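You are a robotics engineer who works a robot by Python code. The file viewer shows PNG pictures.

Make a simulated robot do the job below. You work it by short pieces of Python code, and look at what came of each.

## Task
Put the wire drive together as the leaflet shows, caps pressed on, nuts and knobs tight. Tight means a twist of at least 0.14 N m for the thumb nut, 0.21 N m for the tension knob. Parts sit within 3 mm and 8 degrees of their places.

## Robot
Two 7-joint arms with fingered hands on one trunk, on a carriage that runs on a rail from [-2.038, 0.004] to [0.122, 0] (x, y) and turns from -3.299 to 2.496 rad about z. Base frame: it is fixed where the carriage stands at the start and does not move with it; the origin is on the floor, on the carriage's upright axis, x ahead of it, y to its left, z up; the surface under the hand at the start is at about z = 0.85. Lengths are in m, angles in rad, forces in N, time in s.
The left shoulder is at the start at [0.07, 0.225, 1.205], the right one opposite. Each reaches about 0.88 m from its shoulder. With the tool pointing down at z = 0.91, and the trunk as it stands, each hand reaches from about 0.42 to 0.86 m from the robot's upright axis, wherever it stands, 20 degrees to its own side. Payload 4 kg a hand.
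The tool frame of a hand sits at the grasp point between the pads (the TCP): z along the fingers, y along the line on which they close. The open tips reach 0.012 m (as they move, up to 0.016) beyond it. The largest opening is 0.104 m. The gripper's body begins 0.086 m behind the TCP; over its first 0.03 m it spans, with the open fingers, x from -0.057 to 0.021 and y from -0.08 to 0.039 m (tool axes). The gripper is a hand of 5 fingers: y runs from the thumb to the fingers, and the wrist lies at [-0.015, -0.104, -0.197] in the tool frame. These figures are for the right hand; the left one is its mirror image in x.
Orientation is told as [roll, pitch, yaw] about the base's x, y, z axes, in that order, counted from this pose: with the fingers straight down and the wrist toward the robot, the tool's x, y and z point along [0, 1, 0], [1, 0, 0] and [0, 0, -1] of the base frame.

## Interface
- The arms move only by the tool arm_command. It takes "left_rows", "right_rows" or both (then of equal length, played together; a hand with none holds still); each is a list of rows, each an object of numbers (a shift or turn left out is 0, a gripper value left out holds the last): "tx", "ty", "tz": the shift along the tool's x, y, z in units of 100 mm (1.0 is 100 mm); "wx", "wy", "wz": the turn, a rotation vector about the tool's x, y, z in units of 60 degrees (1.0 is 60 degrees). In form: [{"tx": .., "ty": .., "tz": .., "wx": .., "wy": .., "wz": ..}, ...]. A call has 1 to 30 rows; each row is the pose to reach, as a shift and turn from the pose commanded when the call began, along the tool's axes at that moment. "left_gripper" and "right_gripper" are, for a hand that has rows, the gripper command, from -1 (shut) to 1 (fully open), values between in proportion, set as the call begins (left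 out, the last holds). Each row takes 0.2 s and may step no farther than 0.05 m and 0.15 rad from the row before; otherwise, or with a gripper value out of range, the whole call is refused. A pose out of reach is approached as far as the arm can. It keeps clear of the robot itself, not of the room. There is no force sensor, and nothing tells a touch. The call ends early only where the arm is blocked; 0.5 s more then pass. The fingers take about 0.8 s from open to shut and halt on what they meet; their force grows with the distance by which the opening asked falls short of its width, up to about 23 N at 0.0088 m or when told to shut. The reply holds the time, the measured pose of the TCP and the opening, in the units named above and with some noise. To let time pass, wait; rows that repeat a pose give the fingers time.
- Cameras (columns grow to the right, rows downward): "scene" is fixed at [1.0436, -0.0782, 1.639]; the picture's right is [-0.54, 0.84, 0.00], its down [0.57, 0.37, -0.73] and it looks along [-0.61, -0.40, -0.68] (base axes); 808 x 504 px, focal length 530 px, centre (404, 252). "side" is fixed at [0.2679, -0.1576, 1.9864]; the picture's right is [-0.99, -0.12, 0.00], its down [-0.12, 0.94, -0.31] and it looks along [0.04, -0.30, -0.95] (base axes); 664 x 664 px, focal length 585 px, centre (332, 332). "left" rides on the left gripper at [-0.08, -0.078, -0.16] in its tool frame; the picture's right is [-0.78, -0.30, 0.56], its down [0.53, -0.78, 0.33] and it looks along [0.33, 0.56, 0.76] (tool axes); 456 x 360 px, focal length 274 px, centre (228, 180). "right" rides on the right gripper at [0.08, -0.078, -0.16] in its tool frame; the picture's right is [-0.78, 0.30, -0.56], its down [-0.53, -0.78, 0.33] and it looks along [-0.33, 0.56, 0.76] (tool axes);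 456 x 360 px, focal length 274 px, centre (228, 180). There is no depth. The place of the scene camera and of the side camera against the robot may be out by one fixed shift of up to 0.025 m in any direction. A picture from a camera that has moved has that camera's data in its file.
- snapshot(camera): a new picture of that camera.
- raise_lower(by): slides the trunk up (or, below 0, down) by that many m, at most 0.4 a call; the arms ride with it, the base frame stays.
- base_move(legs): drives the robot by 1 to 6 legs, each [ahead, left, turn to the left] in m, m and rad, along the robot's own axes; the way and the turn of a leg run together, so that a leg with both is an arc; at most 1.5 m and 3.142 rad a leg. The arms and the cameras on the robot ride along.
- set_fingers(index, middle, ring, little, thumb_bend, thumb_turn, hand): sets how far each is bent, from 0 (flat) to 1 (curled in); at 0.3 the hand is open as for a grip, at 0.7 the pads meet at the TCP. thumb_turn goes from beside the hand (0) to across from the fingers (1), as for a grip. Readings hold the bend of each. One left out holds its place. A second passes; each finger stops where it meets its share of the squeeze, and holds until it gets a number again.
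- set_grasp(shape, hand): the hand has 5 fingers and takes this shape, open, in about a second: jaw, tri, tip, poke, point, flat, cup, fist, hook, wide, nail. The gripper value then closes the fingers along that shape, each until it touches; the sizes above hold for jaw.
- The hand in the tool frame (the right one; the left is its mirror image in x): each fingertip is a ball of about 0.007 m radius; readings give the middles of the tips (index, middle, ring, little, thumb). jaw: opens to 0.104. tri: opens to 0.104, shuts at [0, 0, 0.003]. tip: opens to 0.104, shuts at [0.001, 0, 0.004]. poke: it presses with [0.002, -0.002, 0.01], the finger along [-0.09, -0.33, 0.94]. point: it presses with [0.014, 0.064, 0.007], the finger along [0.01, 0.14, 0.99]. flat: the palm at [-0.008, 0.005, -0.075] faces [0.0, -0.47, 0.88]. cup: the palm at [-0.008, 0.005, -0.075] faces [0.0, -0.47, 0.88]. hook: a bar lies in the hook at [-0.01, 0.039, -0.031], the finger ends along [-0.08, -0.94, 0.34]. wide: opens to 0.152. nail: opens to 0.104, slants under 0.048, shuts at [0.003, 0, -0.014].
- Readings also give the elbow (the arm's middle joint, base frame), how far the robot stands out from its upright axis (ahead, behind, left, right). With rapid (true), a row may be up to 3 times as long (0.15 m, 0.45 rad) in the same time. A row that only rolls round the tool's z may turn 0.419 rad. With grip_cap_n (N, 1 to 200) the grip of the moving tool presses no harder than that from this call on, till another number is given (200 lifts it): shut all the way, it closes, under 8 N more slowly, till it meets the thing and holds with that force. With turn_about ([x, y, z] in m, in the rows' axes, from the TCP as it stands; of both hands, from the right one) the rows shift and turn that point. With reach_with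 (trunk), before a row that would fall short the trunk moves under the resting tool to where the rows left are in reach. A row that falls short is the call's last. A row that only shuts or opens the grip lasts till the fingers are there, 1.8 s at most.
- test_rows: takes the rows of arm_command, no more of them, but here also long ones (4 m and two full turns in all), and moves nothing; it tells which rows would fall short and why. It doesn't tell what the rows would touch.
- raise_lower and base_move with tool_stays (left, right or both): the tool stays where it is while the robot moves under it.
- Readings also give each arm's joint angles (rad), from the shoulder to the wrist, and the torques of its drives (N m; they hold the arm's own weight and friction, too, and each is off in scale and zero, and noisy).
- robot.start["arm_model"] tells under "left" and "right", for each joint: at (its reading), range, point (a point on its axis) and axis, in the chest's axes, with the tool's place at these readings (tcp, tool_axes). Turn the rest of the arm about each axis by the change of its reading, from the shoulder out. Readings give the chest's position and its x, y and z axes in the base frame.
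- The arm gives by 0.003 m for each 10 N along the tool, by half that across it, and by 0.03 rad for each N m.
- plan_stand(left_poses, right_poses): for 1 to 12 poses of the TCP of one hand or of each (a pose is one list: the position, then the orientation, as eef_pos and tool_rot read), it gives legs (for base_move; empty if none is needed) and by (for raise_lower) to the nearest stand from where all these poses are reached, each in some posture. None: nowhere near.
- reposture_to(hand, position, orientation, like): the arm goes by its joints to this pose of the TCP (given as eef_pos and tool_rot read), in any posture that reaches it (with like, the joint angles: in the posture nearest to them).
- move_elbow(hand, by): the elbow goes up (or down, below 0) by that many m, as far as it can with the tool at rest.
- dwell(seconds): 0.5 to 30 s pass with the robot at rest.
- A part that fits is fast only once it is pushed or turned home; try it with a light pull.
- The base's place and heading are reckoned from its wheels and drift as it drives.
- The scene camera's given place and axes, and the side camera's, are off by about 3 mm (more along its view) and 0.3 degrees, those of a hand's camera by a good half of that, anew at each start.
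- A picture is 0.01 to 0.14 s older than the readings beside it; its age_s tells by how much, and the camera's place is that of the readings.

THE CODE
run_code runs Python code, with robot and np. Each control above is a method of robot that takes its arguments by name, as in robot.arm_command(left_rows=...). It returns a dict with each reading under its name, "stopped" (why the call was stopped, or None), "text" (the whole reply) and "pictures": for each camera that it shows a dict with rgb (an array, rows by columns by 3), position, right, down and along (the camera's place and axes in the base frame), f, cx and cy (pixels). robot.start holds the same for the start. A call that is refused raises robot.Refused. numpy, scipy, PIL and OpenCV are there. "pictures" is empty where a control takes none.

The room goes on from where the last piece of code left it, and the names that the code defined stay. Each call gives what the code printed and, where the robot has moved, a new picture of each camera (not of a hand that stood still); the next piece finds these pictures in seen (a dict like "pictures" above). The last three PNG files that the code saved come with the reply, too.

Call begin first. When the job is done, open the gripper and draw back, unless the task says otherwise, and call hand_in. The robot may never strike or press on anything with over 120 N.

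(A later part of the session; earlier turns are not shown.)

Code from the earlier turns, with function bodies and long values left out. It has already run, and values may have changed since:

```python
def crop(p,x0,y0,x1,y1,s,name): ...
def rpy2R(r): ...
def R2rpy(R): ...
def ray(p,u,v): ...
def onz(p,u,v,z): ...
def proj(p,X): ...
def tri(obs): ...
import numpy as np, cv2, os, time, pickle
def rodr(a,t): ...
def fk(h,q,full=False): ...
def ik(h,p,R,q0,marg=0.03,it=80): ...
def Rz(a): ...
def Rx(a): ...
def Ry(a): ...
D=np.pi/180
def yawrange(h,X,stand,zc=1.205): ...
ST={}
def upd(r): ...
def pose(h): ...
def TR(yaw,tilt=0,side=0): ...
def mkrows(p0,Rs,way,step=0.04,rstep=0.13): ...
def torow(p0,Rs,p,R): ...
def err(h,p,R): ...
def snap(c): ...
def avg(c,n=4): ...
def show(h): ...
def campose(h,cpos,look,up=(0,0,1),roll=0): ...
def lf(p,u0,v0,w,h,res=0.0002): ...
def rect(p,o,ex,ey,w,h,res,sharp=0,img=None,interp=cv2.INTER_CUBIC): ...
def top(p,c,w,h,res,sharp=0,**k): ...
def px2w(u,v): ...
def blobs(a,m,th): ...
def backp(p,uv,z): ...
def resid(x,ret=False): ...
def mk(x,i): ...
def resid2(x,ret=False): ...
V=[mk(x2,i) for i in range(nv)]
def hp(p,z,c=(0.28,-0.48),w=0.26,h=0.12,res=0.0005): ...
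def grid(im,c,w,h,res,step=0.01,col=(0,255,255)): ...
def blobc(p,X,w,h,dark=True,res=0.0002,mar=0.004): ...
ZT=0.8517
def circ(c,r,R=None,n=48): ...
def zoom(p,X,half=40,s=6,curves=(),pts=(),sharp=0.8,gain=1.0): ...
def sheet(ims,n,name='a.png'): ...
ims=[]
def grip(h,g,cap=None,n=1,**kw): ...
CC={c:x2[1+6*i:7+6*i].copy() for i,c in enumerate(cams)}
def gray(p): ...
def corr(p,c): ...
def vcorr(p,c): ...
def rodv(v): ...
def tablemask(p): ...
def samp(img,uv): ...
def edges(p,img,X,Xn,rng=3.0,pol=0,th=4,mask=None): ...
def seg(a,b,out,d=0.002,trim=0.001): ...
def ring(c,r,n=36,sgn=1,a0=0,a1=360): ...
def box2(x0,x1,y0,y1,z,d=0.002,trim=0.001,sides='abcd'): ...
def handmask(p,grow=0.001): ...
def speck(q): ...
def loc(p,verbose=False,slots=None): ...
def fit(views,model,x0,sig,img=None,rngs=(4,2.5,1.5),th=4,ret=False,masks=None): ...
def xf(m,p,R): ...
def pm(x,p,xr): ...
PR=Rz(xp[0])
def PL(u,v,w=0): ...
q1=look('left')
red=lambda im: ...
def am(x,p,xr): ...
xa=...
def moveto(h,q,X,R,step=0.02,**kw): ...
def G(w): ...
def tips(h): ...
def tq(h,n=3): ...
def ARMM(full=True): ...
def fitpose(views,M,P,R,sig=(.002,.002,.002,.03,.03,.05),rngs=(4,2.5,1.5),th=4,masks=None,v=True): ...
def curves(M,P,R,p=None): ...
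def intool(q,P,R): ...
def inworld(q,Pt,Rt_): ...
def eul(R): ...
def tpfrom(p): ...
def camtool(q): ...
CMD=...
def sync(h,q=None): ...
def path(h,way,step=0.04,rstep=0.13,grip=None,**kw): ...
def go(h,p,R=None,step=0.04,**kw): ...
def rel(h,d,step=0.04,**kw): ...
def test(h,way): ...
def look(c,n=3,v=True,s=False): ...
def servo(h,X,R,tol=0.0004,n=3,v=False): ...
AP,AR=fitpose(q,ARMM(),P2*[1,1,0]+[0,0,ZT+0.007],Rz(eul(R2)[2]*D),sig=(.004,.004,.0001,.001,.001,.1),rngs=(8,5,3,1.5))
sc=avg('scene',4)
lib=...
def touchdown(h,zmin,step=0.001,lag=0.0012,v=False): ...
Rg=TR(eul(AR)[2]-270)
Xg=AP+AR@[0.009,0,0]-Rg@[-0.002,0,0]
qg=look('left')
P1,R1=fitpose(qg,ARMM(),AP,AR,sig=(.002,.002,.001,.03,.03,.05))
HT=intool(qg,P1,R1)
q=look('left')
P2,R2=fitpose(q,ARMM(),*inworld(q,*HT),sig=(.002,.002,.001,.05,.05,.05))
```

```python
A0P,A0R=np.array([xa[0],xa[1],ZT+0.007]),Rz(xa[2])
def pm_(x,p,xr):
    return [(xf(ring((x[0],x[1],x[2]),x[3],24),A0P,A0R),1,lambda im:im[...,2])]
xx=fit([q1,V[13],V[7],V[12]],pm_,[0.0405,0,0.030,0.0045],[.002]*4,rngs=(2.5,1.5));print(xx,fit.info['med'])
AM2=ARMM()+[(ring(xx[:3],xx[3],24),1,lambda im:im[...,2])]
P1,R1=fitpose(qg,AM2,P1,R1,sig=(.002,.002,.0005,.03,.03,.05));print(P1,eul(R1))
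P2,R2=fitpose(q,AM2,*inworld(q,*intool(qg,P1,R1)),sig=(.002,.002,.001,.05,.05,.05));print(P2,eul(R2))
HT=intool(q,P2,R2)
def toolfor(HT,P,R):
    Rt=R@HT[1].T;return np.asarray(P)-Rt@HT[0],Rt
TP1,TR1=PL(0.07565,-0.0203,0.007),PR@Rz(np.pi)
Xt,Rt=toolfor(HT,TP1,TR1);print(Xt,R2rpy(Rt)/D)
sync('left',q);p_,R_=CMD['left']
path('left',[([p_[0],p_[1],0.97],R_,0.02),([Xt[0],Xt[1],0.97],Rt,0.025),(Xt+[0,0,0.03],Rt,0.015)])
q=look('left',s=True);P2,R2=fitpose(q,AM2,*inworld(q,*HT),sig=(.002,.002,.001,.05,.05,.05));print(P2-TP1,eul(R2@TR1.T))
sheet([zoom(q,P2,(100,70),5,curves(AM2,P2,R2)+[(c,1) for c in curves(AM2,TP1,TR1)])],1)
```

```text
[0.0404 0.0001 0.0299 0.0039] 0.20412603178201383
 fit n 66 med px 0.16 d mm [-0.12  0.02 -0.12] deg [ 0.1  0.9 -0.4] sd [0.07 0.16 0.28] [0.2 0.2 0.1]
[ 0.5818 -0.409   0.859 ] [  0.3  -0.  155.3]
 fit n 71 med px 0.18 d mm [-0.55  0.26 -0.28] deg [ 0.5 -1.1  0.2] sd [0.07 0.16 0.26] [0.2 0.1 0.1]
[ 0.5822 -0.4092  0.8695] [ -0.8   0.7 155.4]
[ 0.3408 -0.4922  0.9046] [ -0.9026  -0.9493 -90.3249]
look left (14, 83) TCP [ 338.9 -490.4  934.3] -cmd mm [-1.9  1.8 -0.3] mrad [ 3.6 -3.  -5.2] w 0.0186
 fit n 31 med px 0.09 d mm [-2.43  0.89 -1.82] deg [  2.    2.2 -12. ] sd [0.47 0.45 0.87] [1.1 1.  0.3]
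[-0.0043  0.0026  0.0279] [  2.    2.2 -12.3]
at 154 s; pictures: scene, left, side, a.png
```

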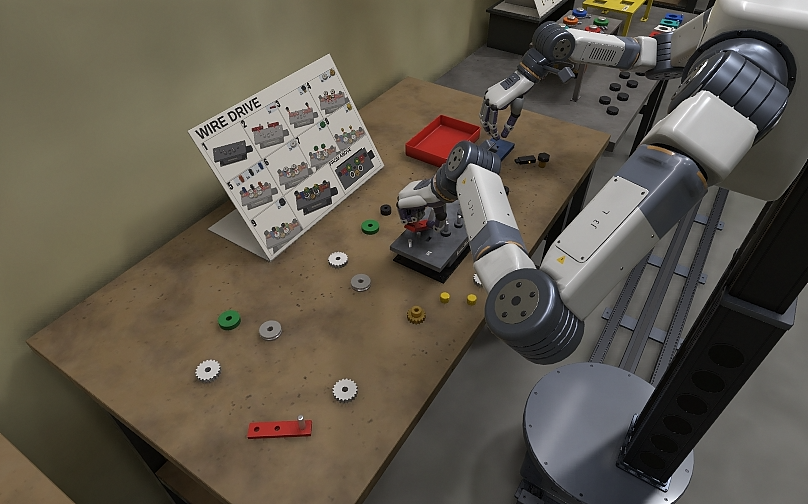

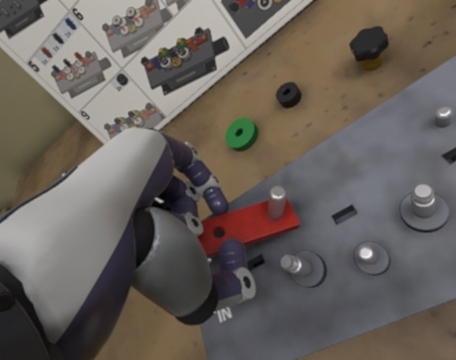

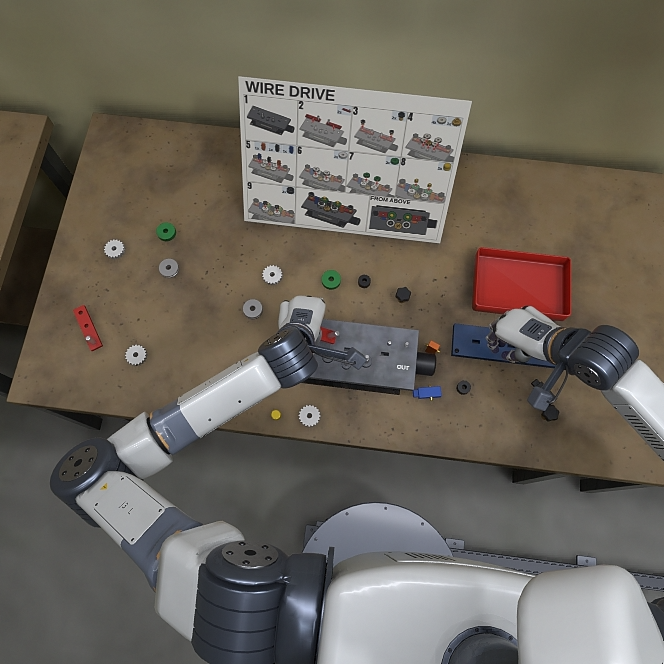

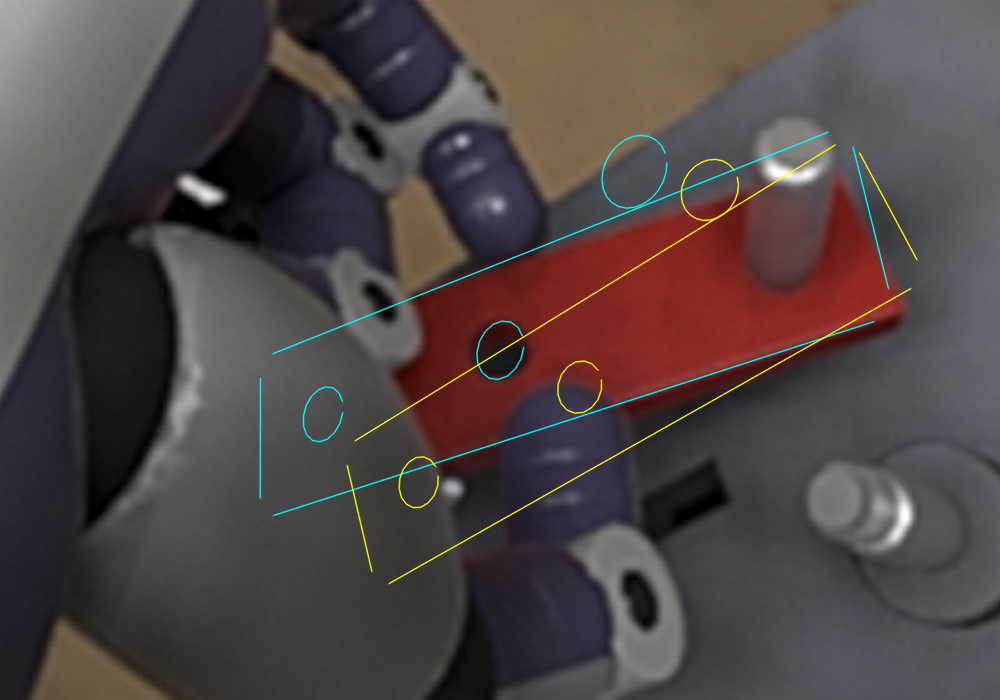

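```python
def pivot(HT,ang,c=np.array([-0.002,0,-0.0143])):
    Rr=Ry(ang*D);return c+Rr@(HT[0]-c),Rr@HT[1]
best=None
for ang in(-35,-28,-21,21,28,35):
    P3,R3=fitpose(q,AM2,*inworld(q,*pivot(HT,ang)),sig=(.002,.002,.001,.05,.1,.05),v=False);print(ang,fit.info['n'],round(fit.info['med'],2),P3-TP1,eul(R3@TR1.T))
    if best is None or fit.info['n']>best[0]:best=(fit.info['n'],P3,R3)
P3,R3=best[1:]
q2=look('left');P4,R4=fitpose(q2,AM2,P3,R3)
sheet([zoom(q2,P3,(100,70),4,curves(AM2,P4,R4))],1)
```

```text
-35 9 0.33 [-0.0029  0.0008  0.0248] [-3.7 21.2 -2.5]
-28 14 0.17 [-0.0037  0.0015  0.0257] [-5.1  6.8 -5.7]
-21 9 0.15 [-0.0027  0.0014  0.0265] [-1.2 22.9 -0.6]
21 48 0.08 [-0.0031  0.005   0.0348] [  8.1 -22.2  -4.4]
28 15 0.13 [-0.0037  0.0027  0.0344] [  4.5 -26.2  -1.5]
35 73 0.19 [-0.0034  0.0027  0.0285] [ -0.9 -29.6  -0.8]
look left (14, 83) TCP [ 338.9 -490.4  934.2] -cmd mm [ 0. -0. -0.] mrad [-0.2  0.1 -0.1] w 0.0186
 fit n 74 med px 0.11 d mm [ 0.29 -0.76 -1.49] deg [ 0.3  0.1 -0.1] sd [0.09 0.19 0.38] [0.2 0.2 0.1]
at 154 s; pictures: a.png
```

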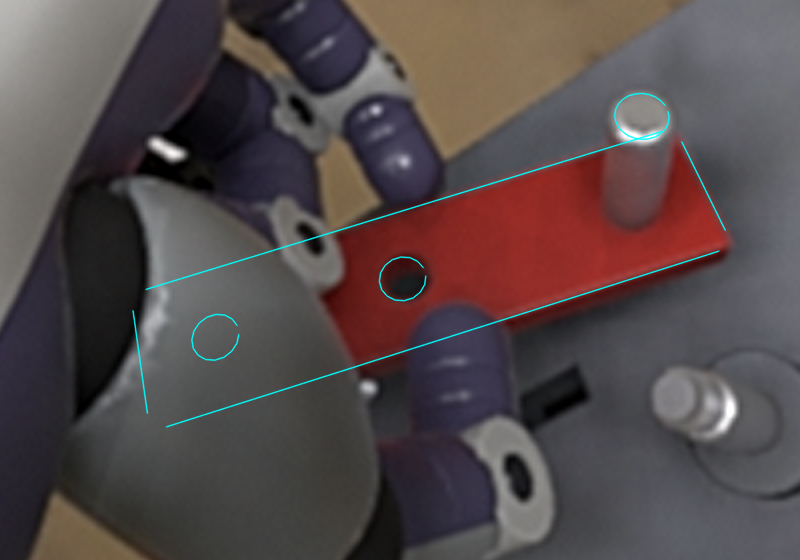

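```python
p_,R_=CMD['left']
path('left',[([p_[0],p_[1],0.98],R_,0.02),([0.55,-0.47,0.98],R_,0.03),([0.55,-0.47,0.89],R_,0.02)])
q=look('left',s=True)
P4,R4=fitpose(q,AM2,*inworld(q,*intool(q2,P4,R4)),sig=(.002,.002,.001,.05,.1,.05));print(eul(R4@TR1.T))
a=zoom(q,P4,(100,70),3,curves(AM2,P4,R4))
go('left',[0.55,-0.47,0.8435],TR(-90),0.005)
q=look('left');P1,R1=fitpose(q,AM2,*inworld(q,*HT),sig=(.003,.003,.001,.05,.1,.05));print(P1,eul(R1))
sheet([a,zoom(q,P1,(100,70),3,curves(AM2,P1,R1))],2)
```

```text
look left (20, 1) TCP [ 550.7 -469.5  889.3] -cmd mm [ 0.7  0.5 -0.7] mrad [-0.3  2.4 -0.9] w 0.0185
 fit n 72 med px 0.13 d mm [-0.18  0.22  0.48] deg [ 0.4 -5.   0.5] sd [0.1  0.2  0.38] [0.2 0.2 0.1]
[ -0.  -34.3  -1. ]
off by [ 0.0015  0.0013 -0.0057] [ 0.011  -0.002  -0.0058]
look left (18, 0) TCP [ 549.2 -471.3  849.2] -cmd mm [-0.8 -1.3  5.7] mrad [-10.2   0.9   5.1] w 0.0174
 fit n 15 med px 0.13 d mm [-2.72  2.67 -0.81] deg [-0.2  6.7 -0.5] sd [0.58 0.55 0.93] [1.7 1.4 0.8]
[ 0.5528 -0.468   0.8647] [ -0.2  -5.8 180. ]
at 160 s; pictures: scene, left, side, a.png
```

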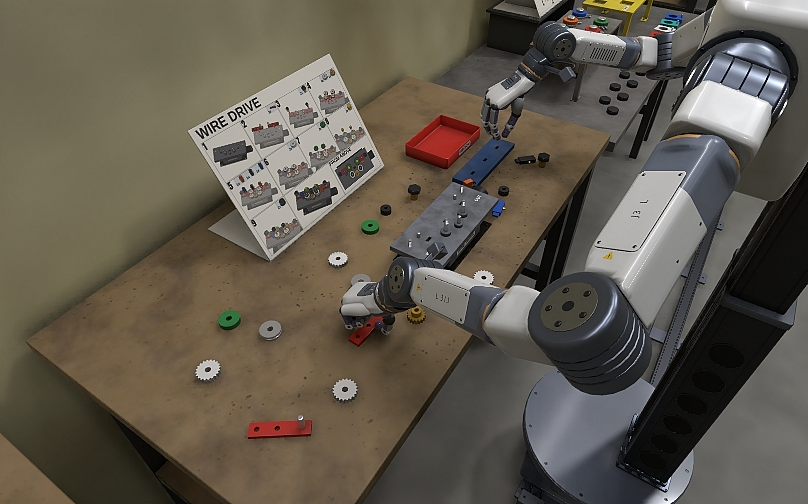

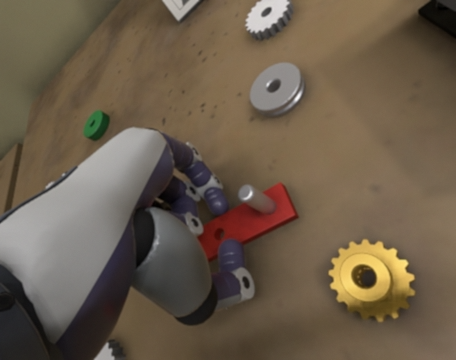

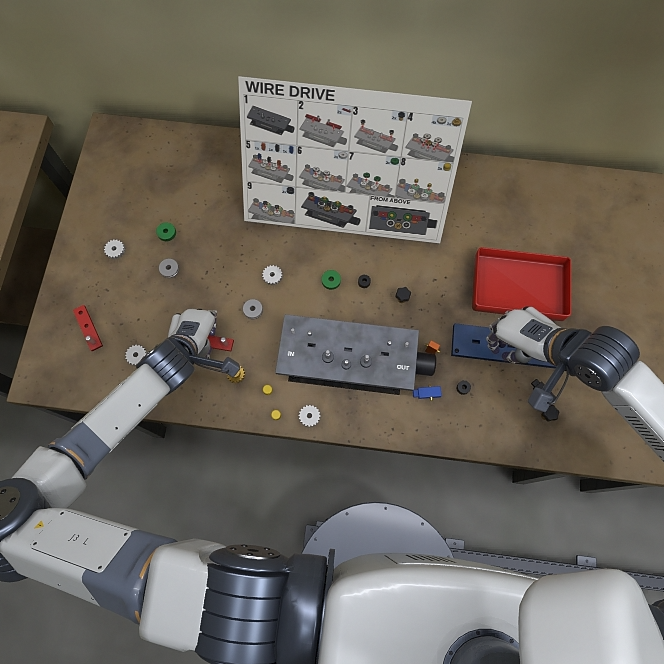

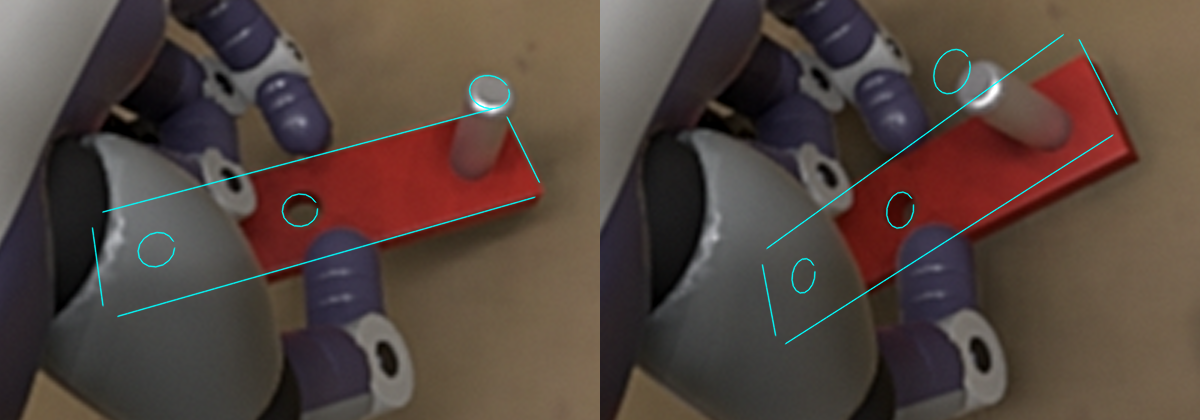

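```python
print(tips('left'),ST['left_joint torques'])
P1,R1=fitpose(q,AM2,[0.553,-0.468,ZT+0.007],Rz(np.pi),sig=(.003,.003,.001,.05,.05,.05),rngs=(6,4,2,1.5));print(P1,eul(R1),intool(q,P1,R1)[0],HT[0])
a=zoom(q,P1,(100,70),3,curves(AM2,P1,R1))
rel('left',[0,0,0.005],0.005);grip('left',G(0.036));rel('left',[0,0,0.015],0.01)
q=look('left',s=True);AP,AR=fitpose(q,AM2,[P1[0],P1[1],ZT+0.007],Rz(eul(R1)[2]*D),sig=(.003,.003,.0001,.001,.001,.05),rngs=(6,4,2,1.5));print(AP,eul(AR))
sheet([a,zoom(q,AP,(100,70),3,curves(AM2,AP,AR))],2)
```

```text
[[-3.6, 14.9, -12.8], [9.3, -2.7, -57.1], [24.4, -4.5, -63.9], [36.9, -5.9, -69.0], [-2.1, -18.7, -14.9]] [6.33, 11.93, 2.55, 1.43, 0.02, 0.02, -0.02]
 fit n 71 med px 0.11 d mm [ 2.15 -2.15  1.52] deg [ 0.7 -0.  -3. ] sd [0.09 0.14 0.25] [0.2 0.2 0.1]
[ 0.5552 -0.4701  0.8602] [ -0.7   0.  177. ] [ 0.006 -0.001 -0.011] [ 0.0063 -0.0005 -0.0163]
look left (19, 0) TCP [ 549.6 -470.2  863.1] -cmd mm [-0.4 -0.2 -0.4] mrad [-5.7  0.2  5.4] w 0.0356
 fit n 94 med px 0.23 d mm [ 1.17 -0.11  0.17] deg [-0.   0.   0.4] sd [0.06 0.07 0.1 ] [0.1 0.1 0.1]
[ 0.5563 -0.4703  0.8589] [  0.   -0.  177.4]
at 163 s; pictures: scene, left, side, a.png
```

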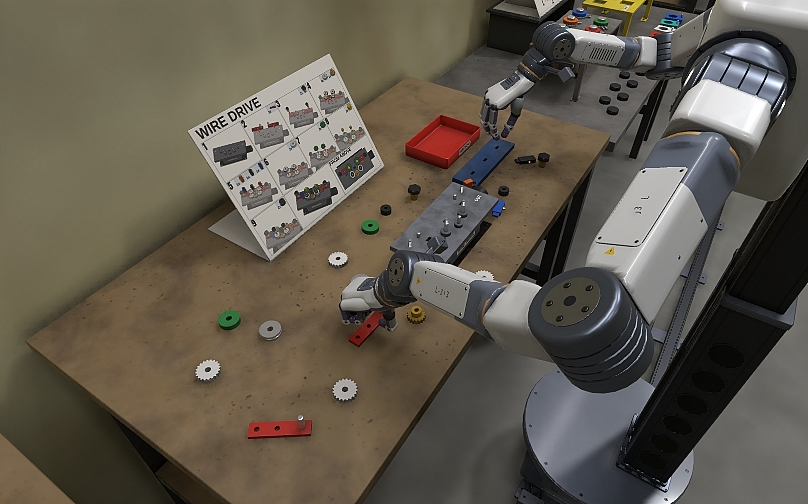

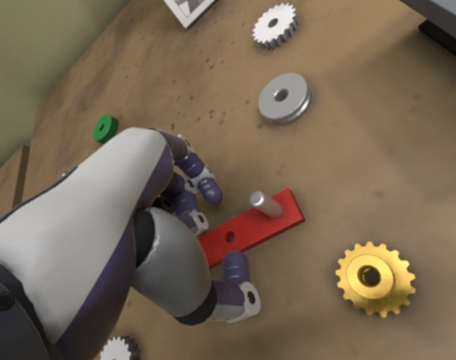

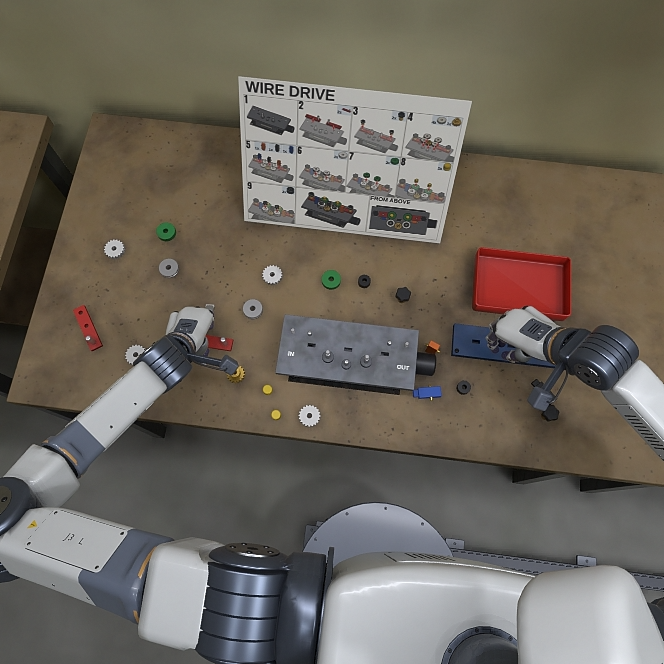

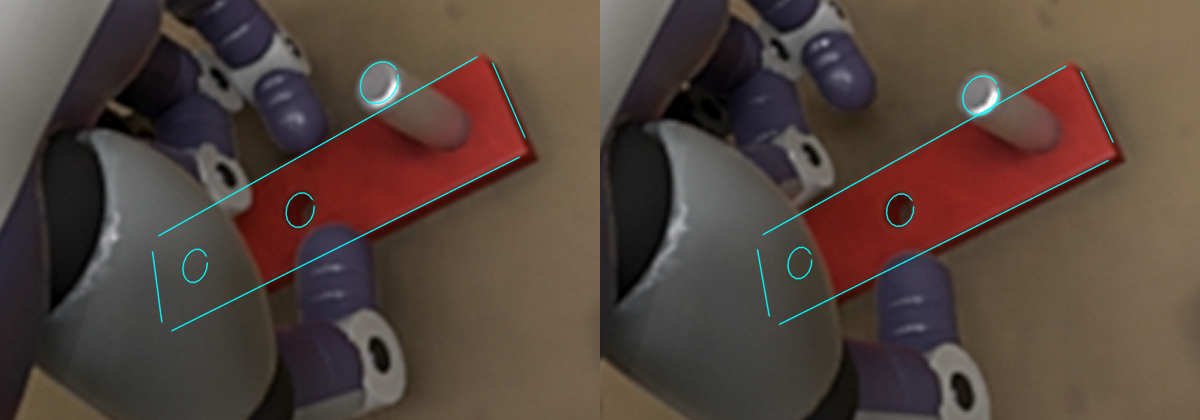

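```python
rel('left',[0,0,0.08],0.03)
upd(robot.set_grasp(shape='tri',hand='left'))
Rg=TR(eul(AR)[2]-360+5);Xg=AP+AR@[0.0404,0,0];Xg[2]=ZT+0.007+0.0108
print(test('left',[(Xg+[0,0,0.07],TR(-130)),(Xg+[0,0,0.07],Rg),(Xg,Rg),(Xg+[0,0,0.1],Rg),(PL(0.036,-0.02,0.06),Rg),(PL(0.036,-0.02,0.018),Rg),(PL(-0.036,-0.02,0.018),Rg)]))
```

```text
every row is in reach
left fingertips at the last pose, as now bent (base frame): [[0.178, -0.485, 0.929], [0.177, -0.502, 0.928], [0.244, -0.515, 0.988], [0.245, -0.526, 0.994], [0.296, -0.488, 0.931]]
at 165 s; pictures: scene, left, side
```

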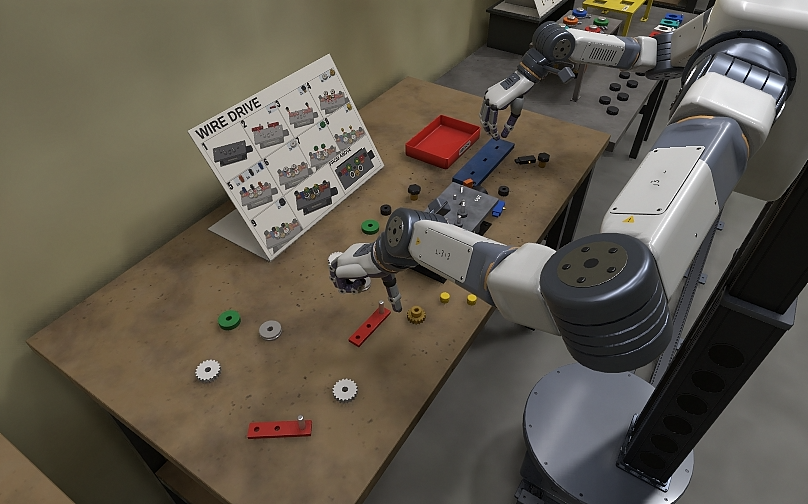

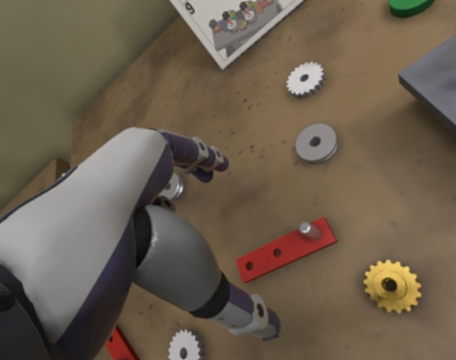

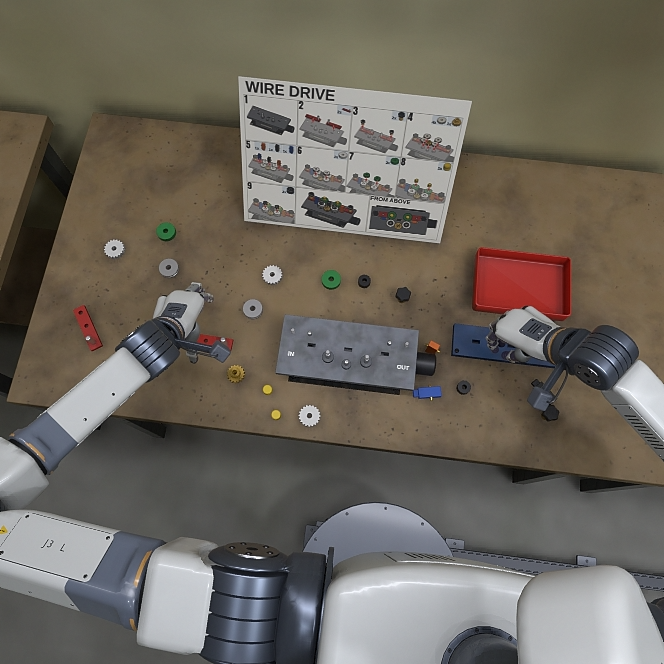

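```python
Xg=Xg-Rg@[0,0.002,0]
path('left',[(Xg+[0,0,0.07],TR(-130)),(Xg+[0,0,0.06],Rg)],grip=G(0.026))
servo('left',Xg+[0,0,0.035],Rg,n=1)
go('left',Xg+[0,0,0.004],Rg,0.01);servo('left',Xg,Rg,n=1)
q=look('left');a=zoom(q,CMD['left'][0],(100,100),3,curves(AM2,AP,AR));print(tips('left'))
grip('left',-1,cap=12,n=3);print(tips('left'))
qg=look('left')
AM1=ARMM()
P1,R1=fitpose(qg,AM1,AP,AR,sig=(.002,.002,.0005,.02,.02,.05));HT=intool(qg,P1,R1)
rel('left',[0,0,0.012],0.004);upd(robot.dwell(seconds=2))
q=look('left');P2,R2=fitpose(q,AM1,*inworld(q,*HT),sig=(.002,.002,.001,.05,.05,.05));print(tips('left'))
sheet([a,zoom(qg,CMD['left'][0],(100,100),3,curves(AM2,P1,R1)),zoom(q,CMD['left'][0],(100,100),3,curves(AM2,P2,R2))],3)
```

```text
servo left left over mm [ 0.15 -0.27 -1.45] (19, 105)
servo left left over mm [ 0.03 -0.23 -0.88] (14, 70)
look left (13, 70) TCP [ 518.  -468.2  870.4] -cmd mm [ 0. -0.  0.] mrad [ 0.5 -0.1 -0.2] w 0.0258
[[-7.9, 19.6, 4.0], [8.3, 20.7, 3.6], [25.1, -7.5, -54.6], [36.0, -8.0, -61.9], [0.3, -21.2, 3.0]]
[[-9.2, 9.3, 4.4], [9.9, 0.3, 1.1], [25.3, -6.7, -61.6], [35.6, -7.1, -67.1], [-0.3, -5.2, 1.8]]
look left (14, 69) TCP [ 517.8 -467.9  870.3] -cmd mm [-0.1  0.2 -0. ] mrad [ 1.1  0.4 -0.2] w 0.0002
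 fit n 48 med px 0.13 d mm [-1.14 -2.41 -0.01] deg [ 0.7 -0.3 -5.1] sd [0.14 0.25 0.47] [0.9 1.1 0.5]
look left (16, 73) TCP [ 518.3 -467.9  881.3] -cmd mm [ 0.4  0.3 -1.1] mrad [ 2.9  0.2 -0.3] w 0.0002
 fit n 55 med px 0.16 d mm [-0.6  -3.72  1.28] deg [-7.   4.6 -2.4] sd [1.98 0.59 0.93] [0.8 1.9 0.8]
[[-8.9, 7.2, 4.2], [9.9, 0.3, 1.1], [25.3, -4.6, -65.5], [37.4, -4.6, -71.0], [-0.1, -2.5, 0.7]]
at 178 s; pictures: scene, left, side, a.png
```

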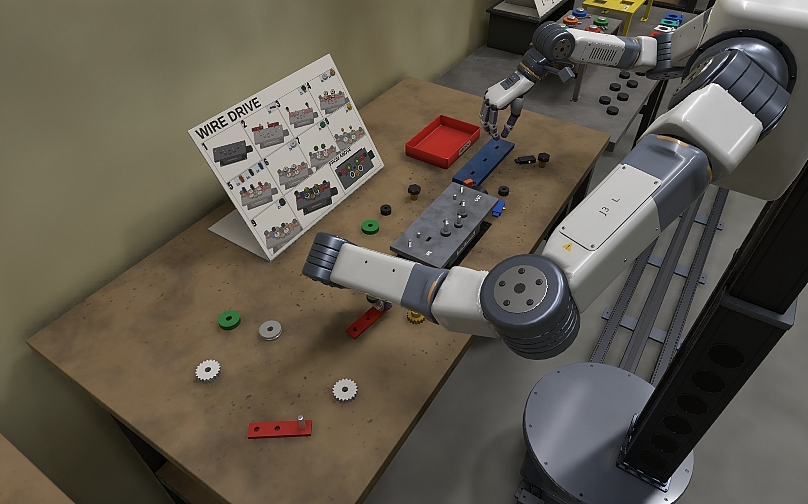

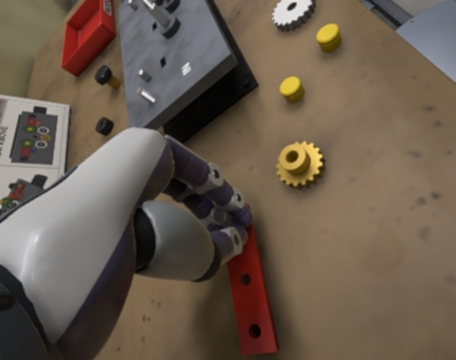

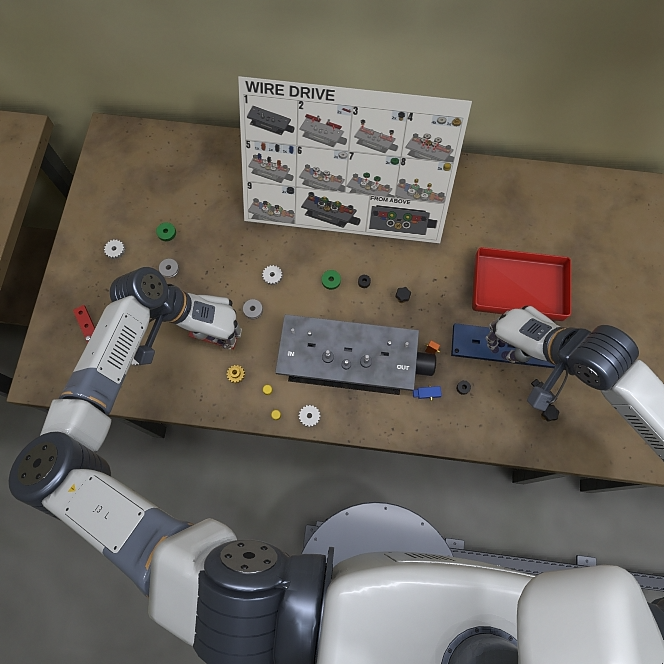

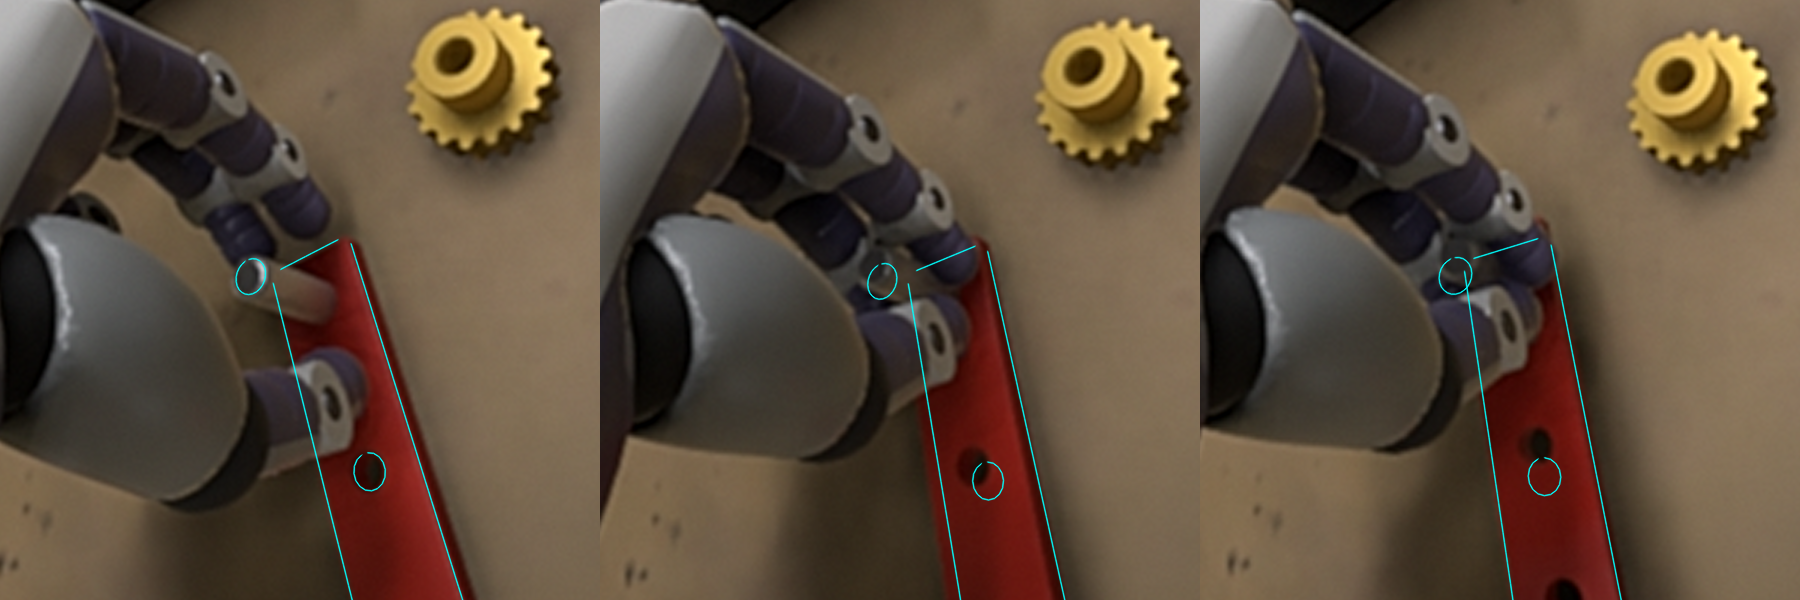

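```python
def multi(q,M,P,R,ds,sig=(.003,.003,.002,.1,.1,.1),rngs=(5,3,2,1.5)):
    best=None
    for d in ds:
        try:P3,R3=fitpose(q,M,P+np.array(d[:3]),rodv(np.array(d[3:])*D)@R,sig=sig,rngs=rngs,v=False)
        except Exception as e: continue
        sc=fit.info['n']*(1-min(fit.info['med'],.5))
        if best is None or sc>best[0]:best=(sc,P3,R3,fit.info['n'],fit.info['med'])
    print('multi n',best[3],'med %.2f'%best[4],best[1],eul(best[2]));return best[1],best[2]
P2,R2=multi(q,AM1,P2,Rz(170*D),[(dx,dy,dz,0,ty,0) for dx in(-0.005,-0.009) for dy in(0,0.002) for dz in(0,-0.005) for ty in (0,8)])
sc=loc(avg('scene',4));P3,R3=fitpose([q,sc],AM1,P2,R2,sig=(.003,.003,.003,.1,.1,.1));print(P3,eul(R3))
sheet([zoom(q,(250,270),(70,90),4,curves(AM2,P3,R3)),zoom(sc,P3,(35,35),10,curves(AM2,P3,R3))],2)
```

```text
multi n 104 med 0.15 [ 0.5478 -0.476   0.8702] [ 10.9  -7.1 168. ]
 fit n 224 med px 0.18 d mm [ 0.02 -1.9  -3.65] deg [-4.1  1.3  0.1] sd [0.13 0.24 0.46] [0.6 0.6 0.4]
[ 0.5478 -0.4779  0.8665] [ 15.2  -7.4 167.6]
at 178 s; pictures: a.png
```

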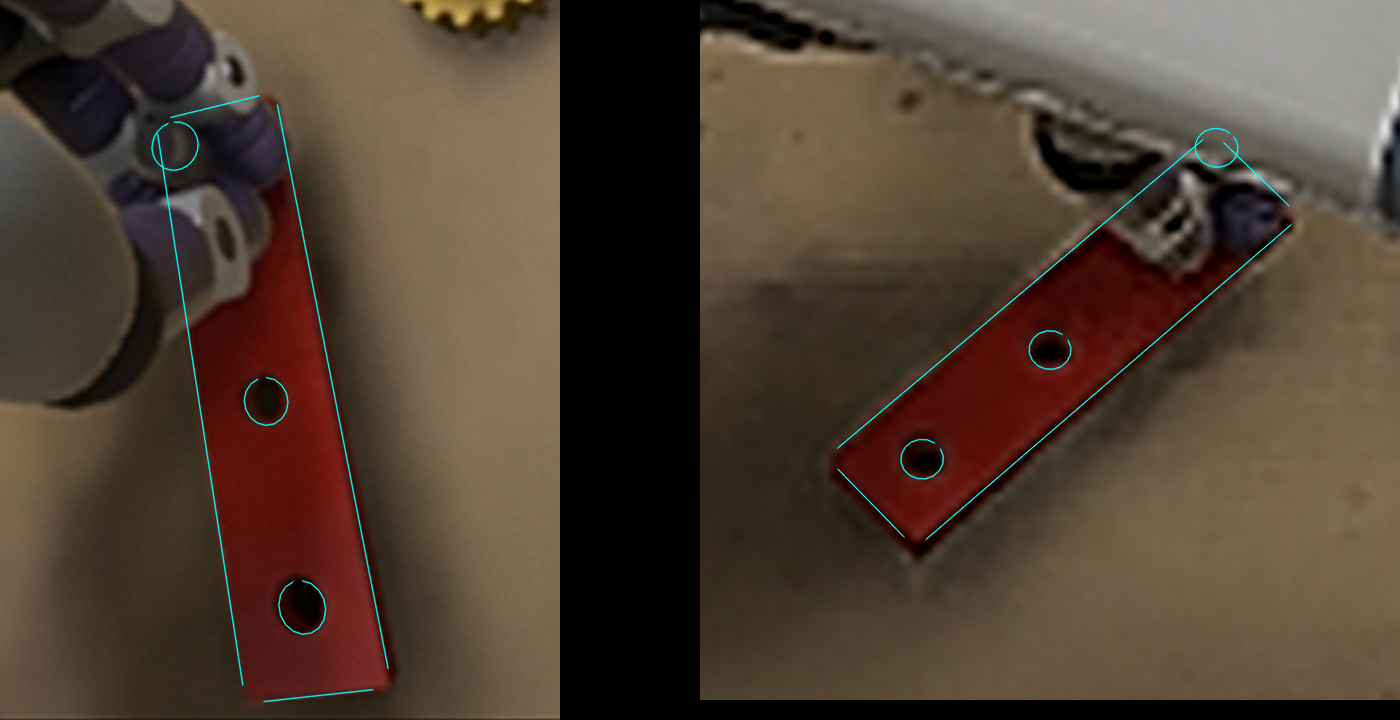

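```python
rel('left',[0,0,-0.007],0.003);grip('left',G(0.012));grip('left',G(0.035));rel('left',[0,0,0.05],0.02)
q=look('left',s=True)
AP,AR=multi(q,AM1,[0.548,-0.476,ZT+0.007],Rz(168*D),[(dx,dy,0,0,0,tz) for dx in(-0.004,0,0.004) for dy in(-0.003,0.003) for tz in (-4,4)],sig=(.004,.004,.0001,.001,.001,.1))
a=zoom(q,AP,(100,70),3,curves(AM2,AP,AR))
upd(robot.set_grasp(shape='nail',hand='left'))
def nailpick(AP,AR,off,cap,zt=0.8415):
    Rg=TR((eul(AR)[2]%360)-270);Xg=AP+AR@[off,0,0]-Rg@[-0.002,0,0];Xg[2]=ZT
    go('left',Xg+[0,0,0.06],Rg,grip=G(0.034));go('left',Xg+[0,0,0.002],Rg,0.015)
    servo('left',Xg+[0,0,0.0],Rg,n=1)
    go('left',[Xg[0],Xg[1],zt],Rg,0.004)
    grip('left',-1,cap=cap,n=3);print(tips('left'))
    qg=look('left');P1,R1=fitpose(qg,AM2,AP,AR,sig=(.002,.002,.001,.03,.03,.05));HT=intool(qg,P1,R1);print('in tool',HT[0],eul(R1))
    return qg,HT
qg,HT=nailpick(AP,AR,0.013,14)
rel('left',[0,0,0.012],0.004);ims=[a,zoom(qg,CMD['left'][0],(100,70),3)]
for i in range(4):
    q=look('left',2,False);P2,R2=fitpose(q,AM2,*inworld(q,*HT),sig=(.002,.002,.001,.05,.1,.05),v=False);HT=intool(q,P2,R2);print(ST['time'],HT[0],eul(R2),fit.info['n'],ST['left_gripper_width'],tips('left')[0],tips('left')[4])
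    ims.append(zoom(q,CMD['left'][0],(100,70),3,curves(AM2,P2,R2)));upd(robot.dwell(seconds=1.5))
sheet(ims[:4]+ims[-1:],2)
```

```text
look left (22, 105) TCP [ 516.9 -468.9  923.8] -cmd mm [-1.  -0.7 -1.6] mrad [ 2.6 -0.4 -0.4] w 0.0341
Traceback (most recent call last):
  File "code39", line 4, in <module>
    AP,AR=multi(q,AM1,[0.548,-0.476,ZT+0.007],Rz(168*D),[(dx,dy,0,0,0,tz) for dx in(-0.004,0,0.004) for dy in(-0.003,0.003) for tz in (-4,4)],sig=(.004,.004,.0001,.001,.001,.1))
          ~~~~~^^^^^^^^^^^^^^^^^^^^^^^^^^^^^^^^^^^^^^^^^^^^^^^^^^^^^^^^^^^^^^^^^^^^^^^^^^^^^^^^^^^^^^^^^^^^^^^^^^^^^^^^^^^^^^^^^^^^^^^^^^^^^^^^^^^^^^^^^^^^^^^^^^^^^^^^^^^^^^^^^^
  File "code38", line 7, in multi
    sc=fit.info['n']*(1-min(fit.info['med'],.5))
                        ~~~^^^^^^^^^^^^^^^^^^^^
TypeError: '<' not supported between instances of 'float' and 'NoneType'
at 183 s; pictures: scene, left, side
```

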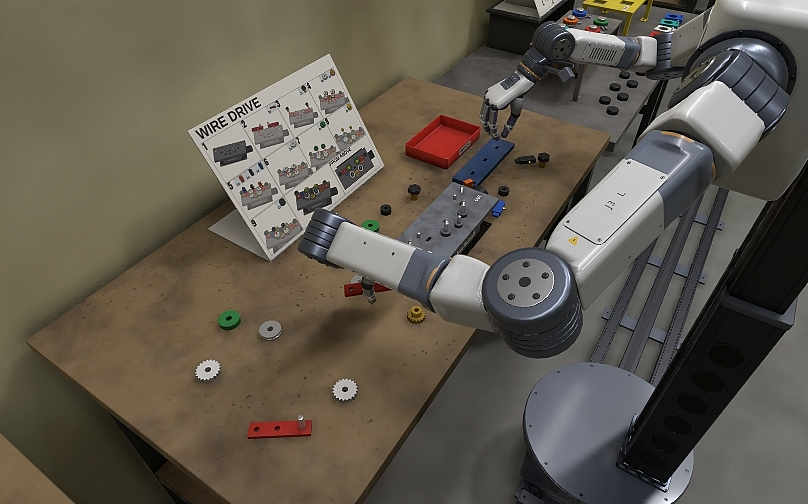

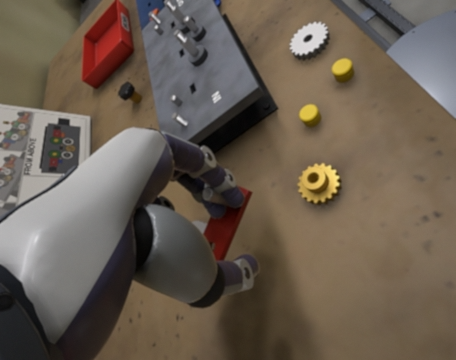

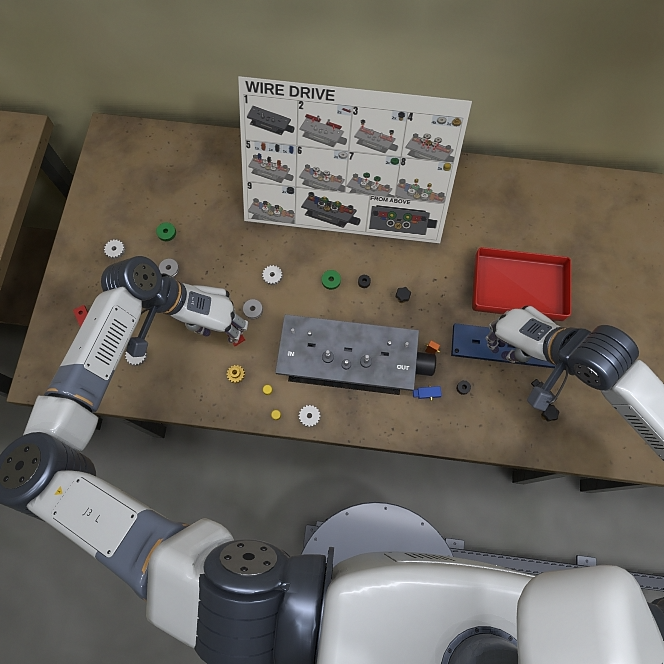

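```python
def multi(q,M,P,R,ds,sig=(.003,.003,.002,.1,.1,.1),rngs=(5,3,2,1.5)):
    best=(-1,P,R,0,9)
    for d in ds:
        try:P3,R3=fitpose(q,M,P+np.array(d[:3]),rodv(np.array(d[3:])*D)@R,sig=sig,rngs=rngs,v=False)
        except Exception as e: continue
        if not fit.info['n']:continue
        sc=fit.info['n']*(1-min(fit.info['med'],.5))
        if sc>best[0]:best=(sc,P3,R3,fit.info['n'],fit.info['med'])
    print('multi n',best[3],'med %.2f'%best[4],best[1],eul(best[2]));return best[1],best[2]
print(tips('left'))
sc=loc(avg('scene',3));sd=loc(avg('side',3));q=look('left')
sheet([zoom(q,(220,220),(60,60),4),zoom(sc,(367,290),(30,30),8),zoom(sd,(235,325),(30,30),8)],3)
```

```text
[[-8.8, 23.8, 4.1], [9.4, 25.1, 4.1], [25.1, -6.8, -55.0], [36.4, -9.4, -62.2], [-0.6, -24.7, 2.8]]
look left (22, 105) TCP [ 516.9 -468.9  923.8] -cmd mm [ 0.  0. -0.] mrad [-0.1 -0.1  0.1] w 0.0341
at 183 s; pictures: a.png
```

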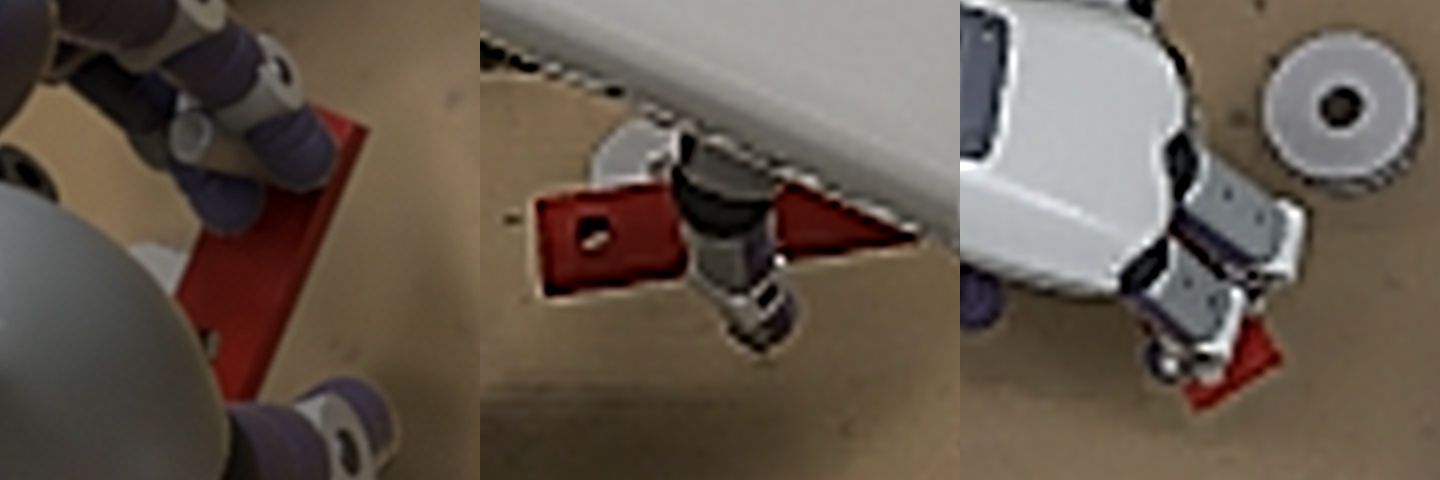

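```python
p_,R_=CMD['left'];go('left',[p_[0]+0.02,p_[1],0.90],R_,0.01);go('left',[p_[0]+0.02,p_[1],0.8725],R_,0.005)
q=look('left');a=zoom(q,(220,220),(70,70),3);print(ST['left_bend'])
upd(robot.set_fingers(index=0.45,hand='left'));print(tips('left'));b=zoom(snap('left'),(220,220),(70,70),3)
upd(robot.set_fingers(index=0.33,hand='left'));print(tips('left'));c=zoom(snap('left'),(220,220),(70,70),3)
sheet([a,b,c],3)
```

```text
look left (13, 72) TCP [ 537.9 -468.7  873.2] -cmd mm [1.  0.2 0.7] mrad [-1.  -0.   0.4] w 0.0345
[0.57, 0.57, 0.95, 0.96, 0.57, 1.0]
[[-7.4, 41.7, 3.6], [7.4, 24.4, 4.0], [25.1, -6.8, -55.0], [36.4, -9.4, -62.2], [-0.6, -24.7, 2.8]]
[[-6.4, 46.1, 5.4], [8.4, 25.3, 4.3], [25.1, -6.8, -55.0], [36.4, -9.4, -62.2], [-0.6, -24.7, 2.8]]
at 189 s; pictures: scene, left, side, a.png
```

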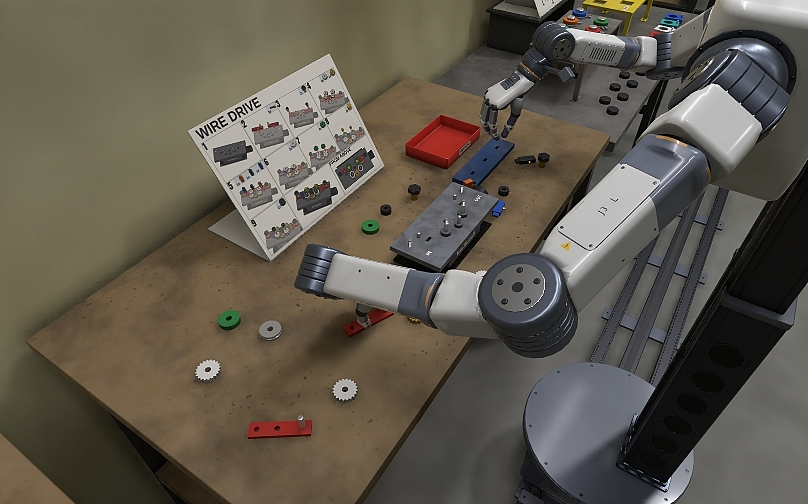

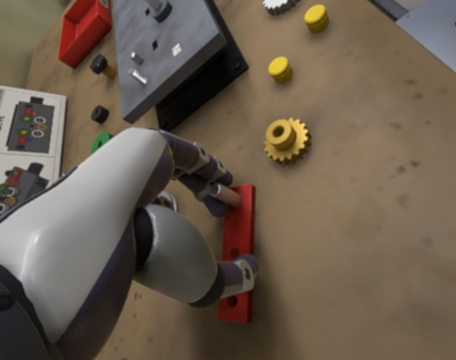

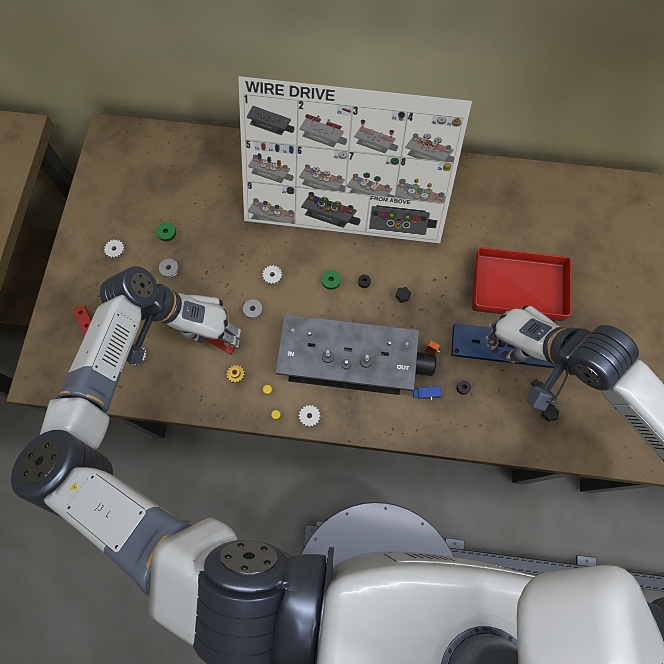

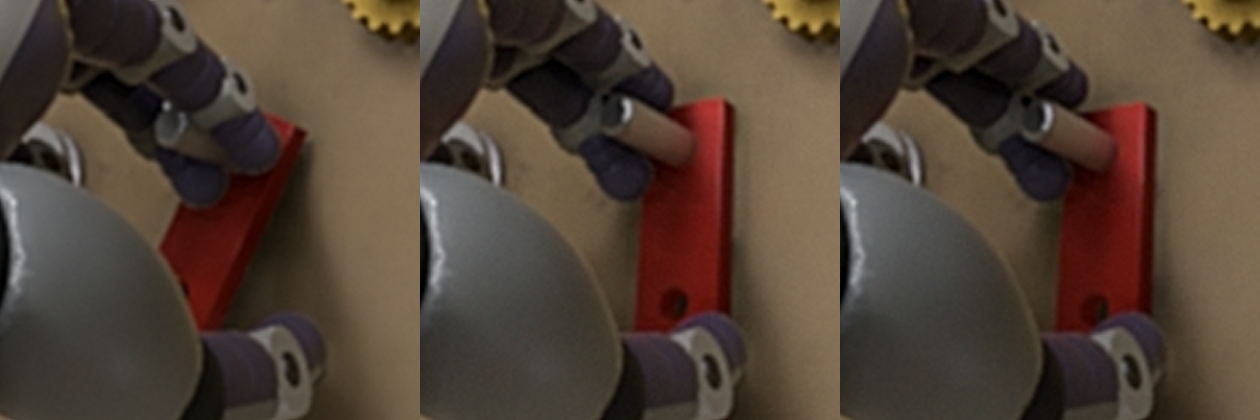

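```python
rel('left',[0,0,0.05],0.01)
q=look('left',s=True)
AP,AR=multi(q,AM1,[0.548,-0.476,ZT+0.007],Rz(157*D),[(dx,dy,0,0,0,tz) for dx in(-0.004,0,0.004) for dy in(-0.003,0.003) for tz in (-4,4)],sig=(.004,.004,.0001,.001,.001,.1))
sheet([zoom(q,AP,(100,70),4,curves(AM2,AP,AR))],1)
```

```text
look left (18, 109) TCP [ 537.1 -468.3  922.5] -cmd mm [0.2 0.6 0. ] mrad [-0.5 -0.1  0.2] w 0.0653
multi n 129 med 0.25 [ 0.5471 -0.4808  0.8588] [  0.1   0.  156.8]
at 190 s; pictures: scene, left, side, a.png
```

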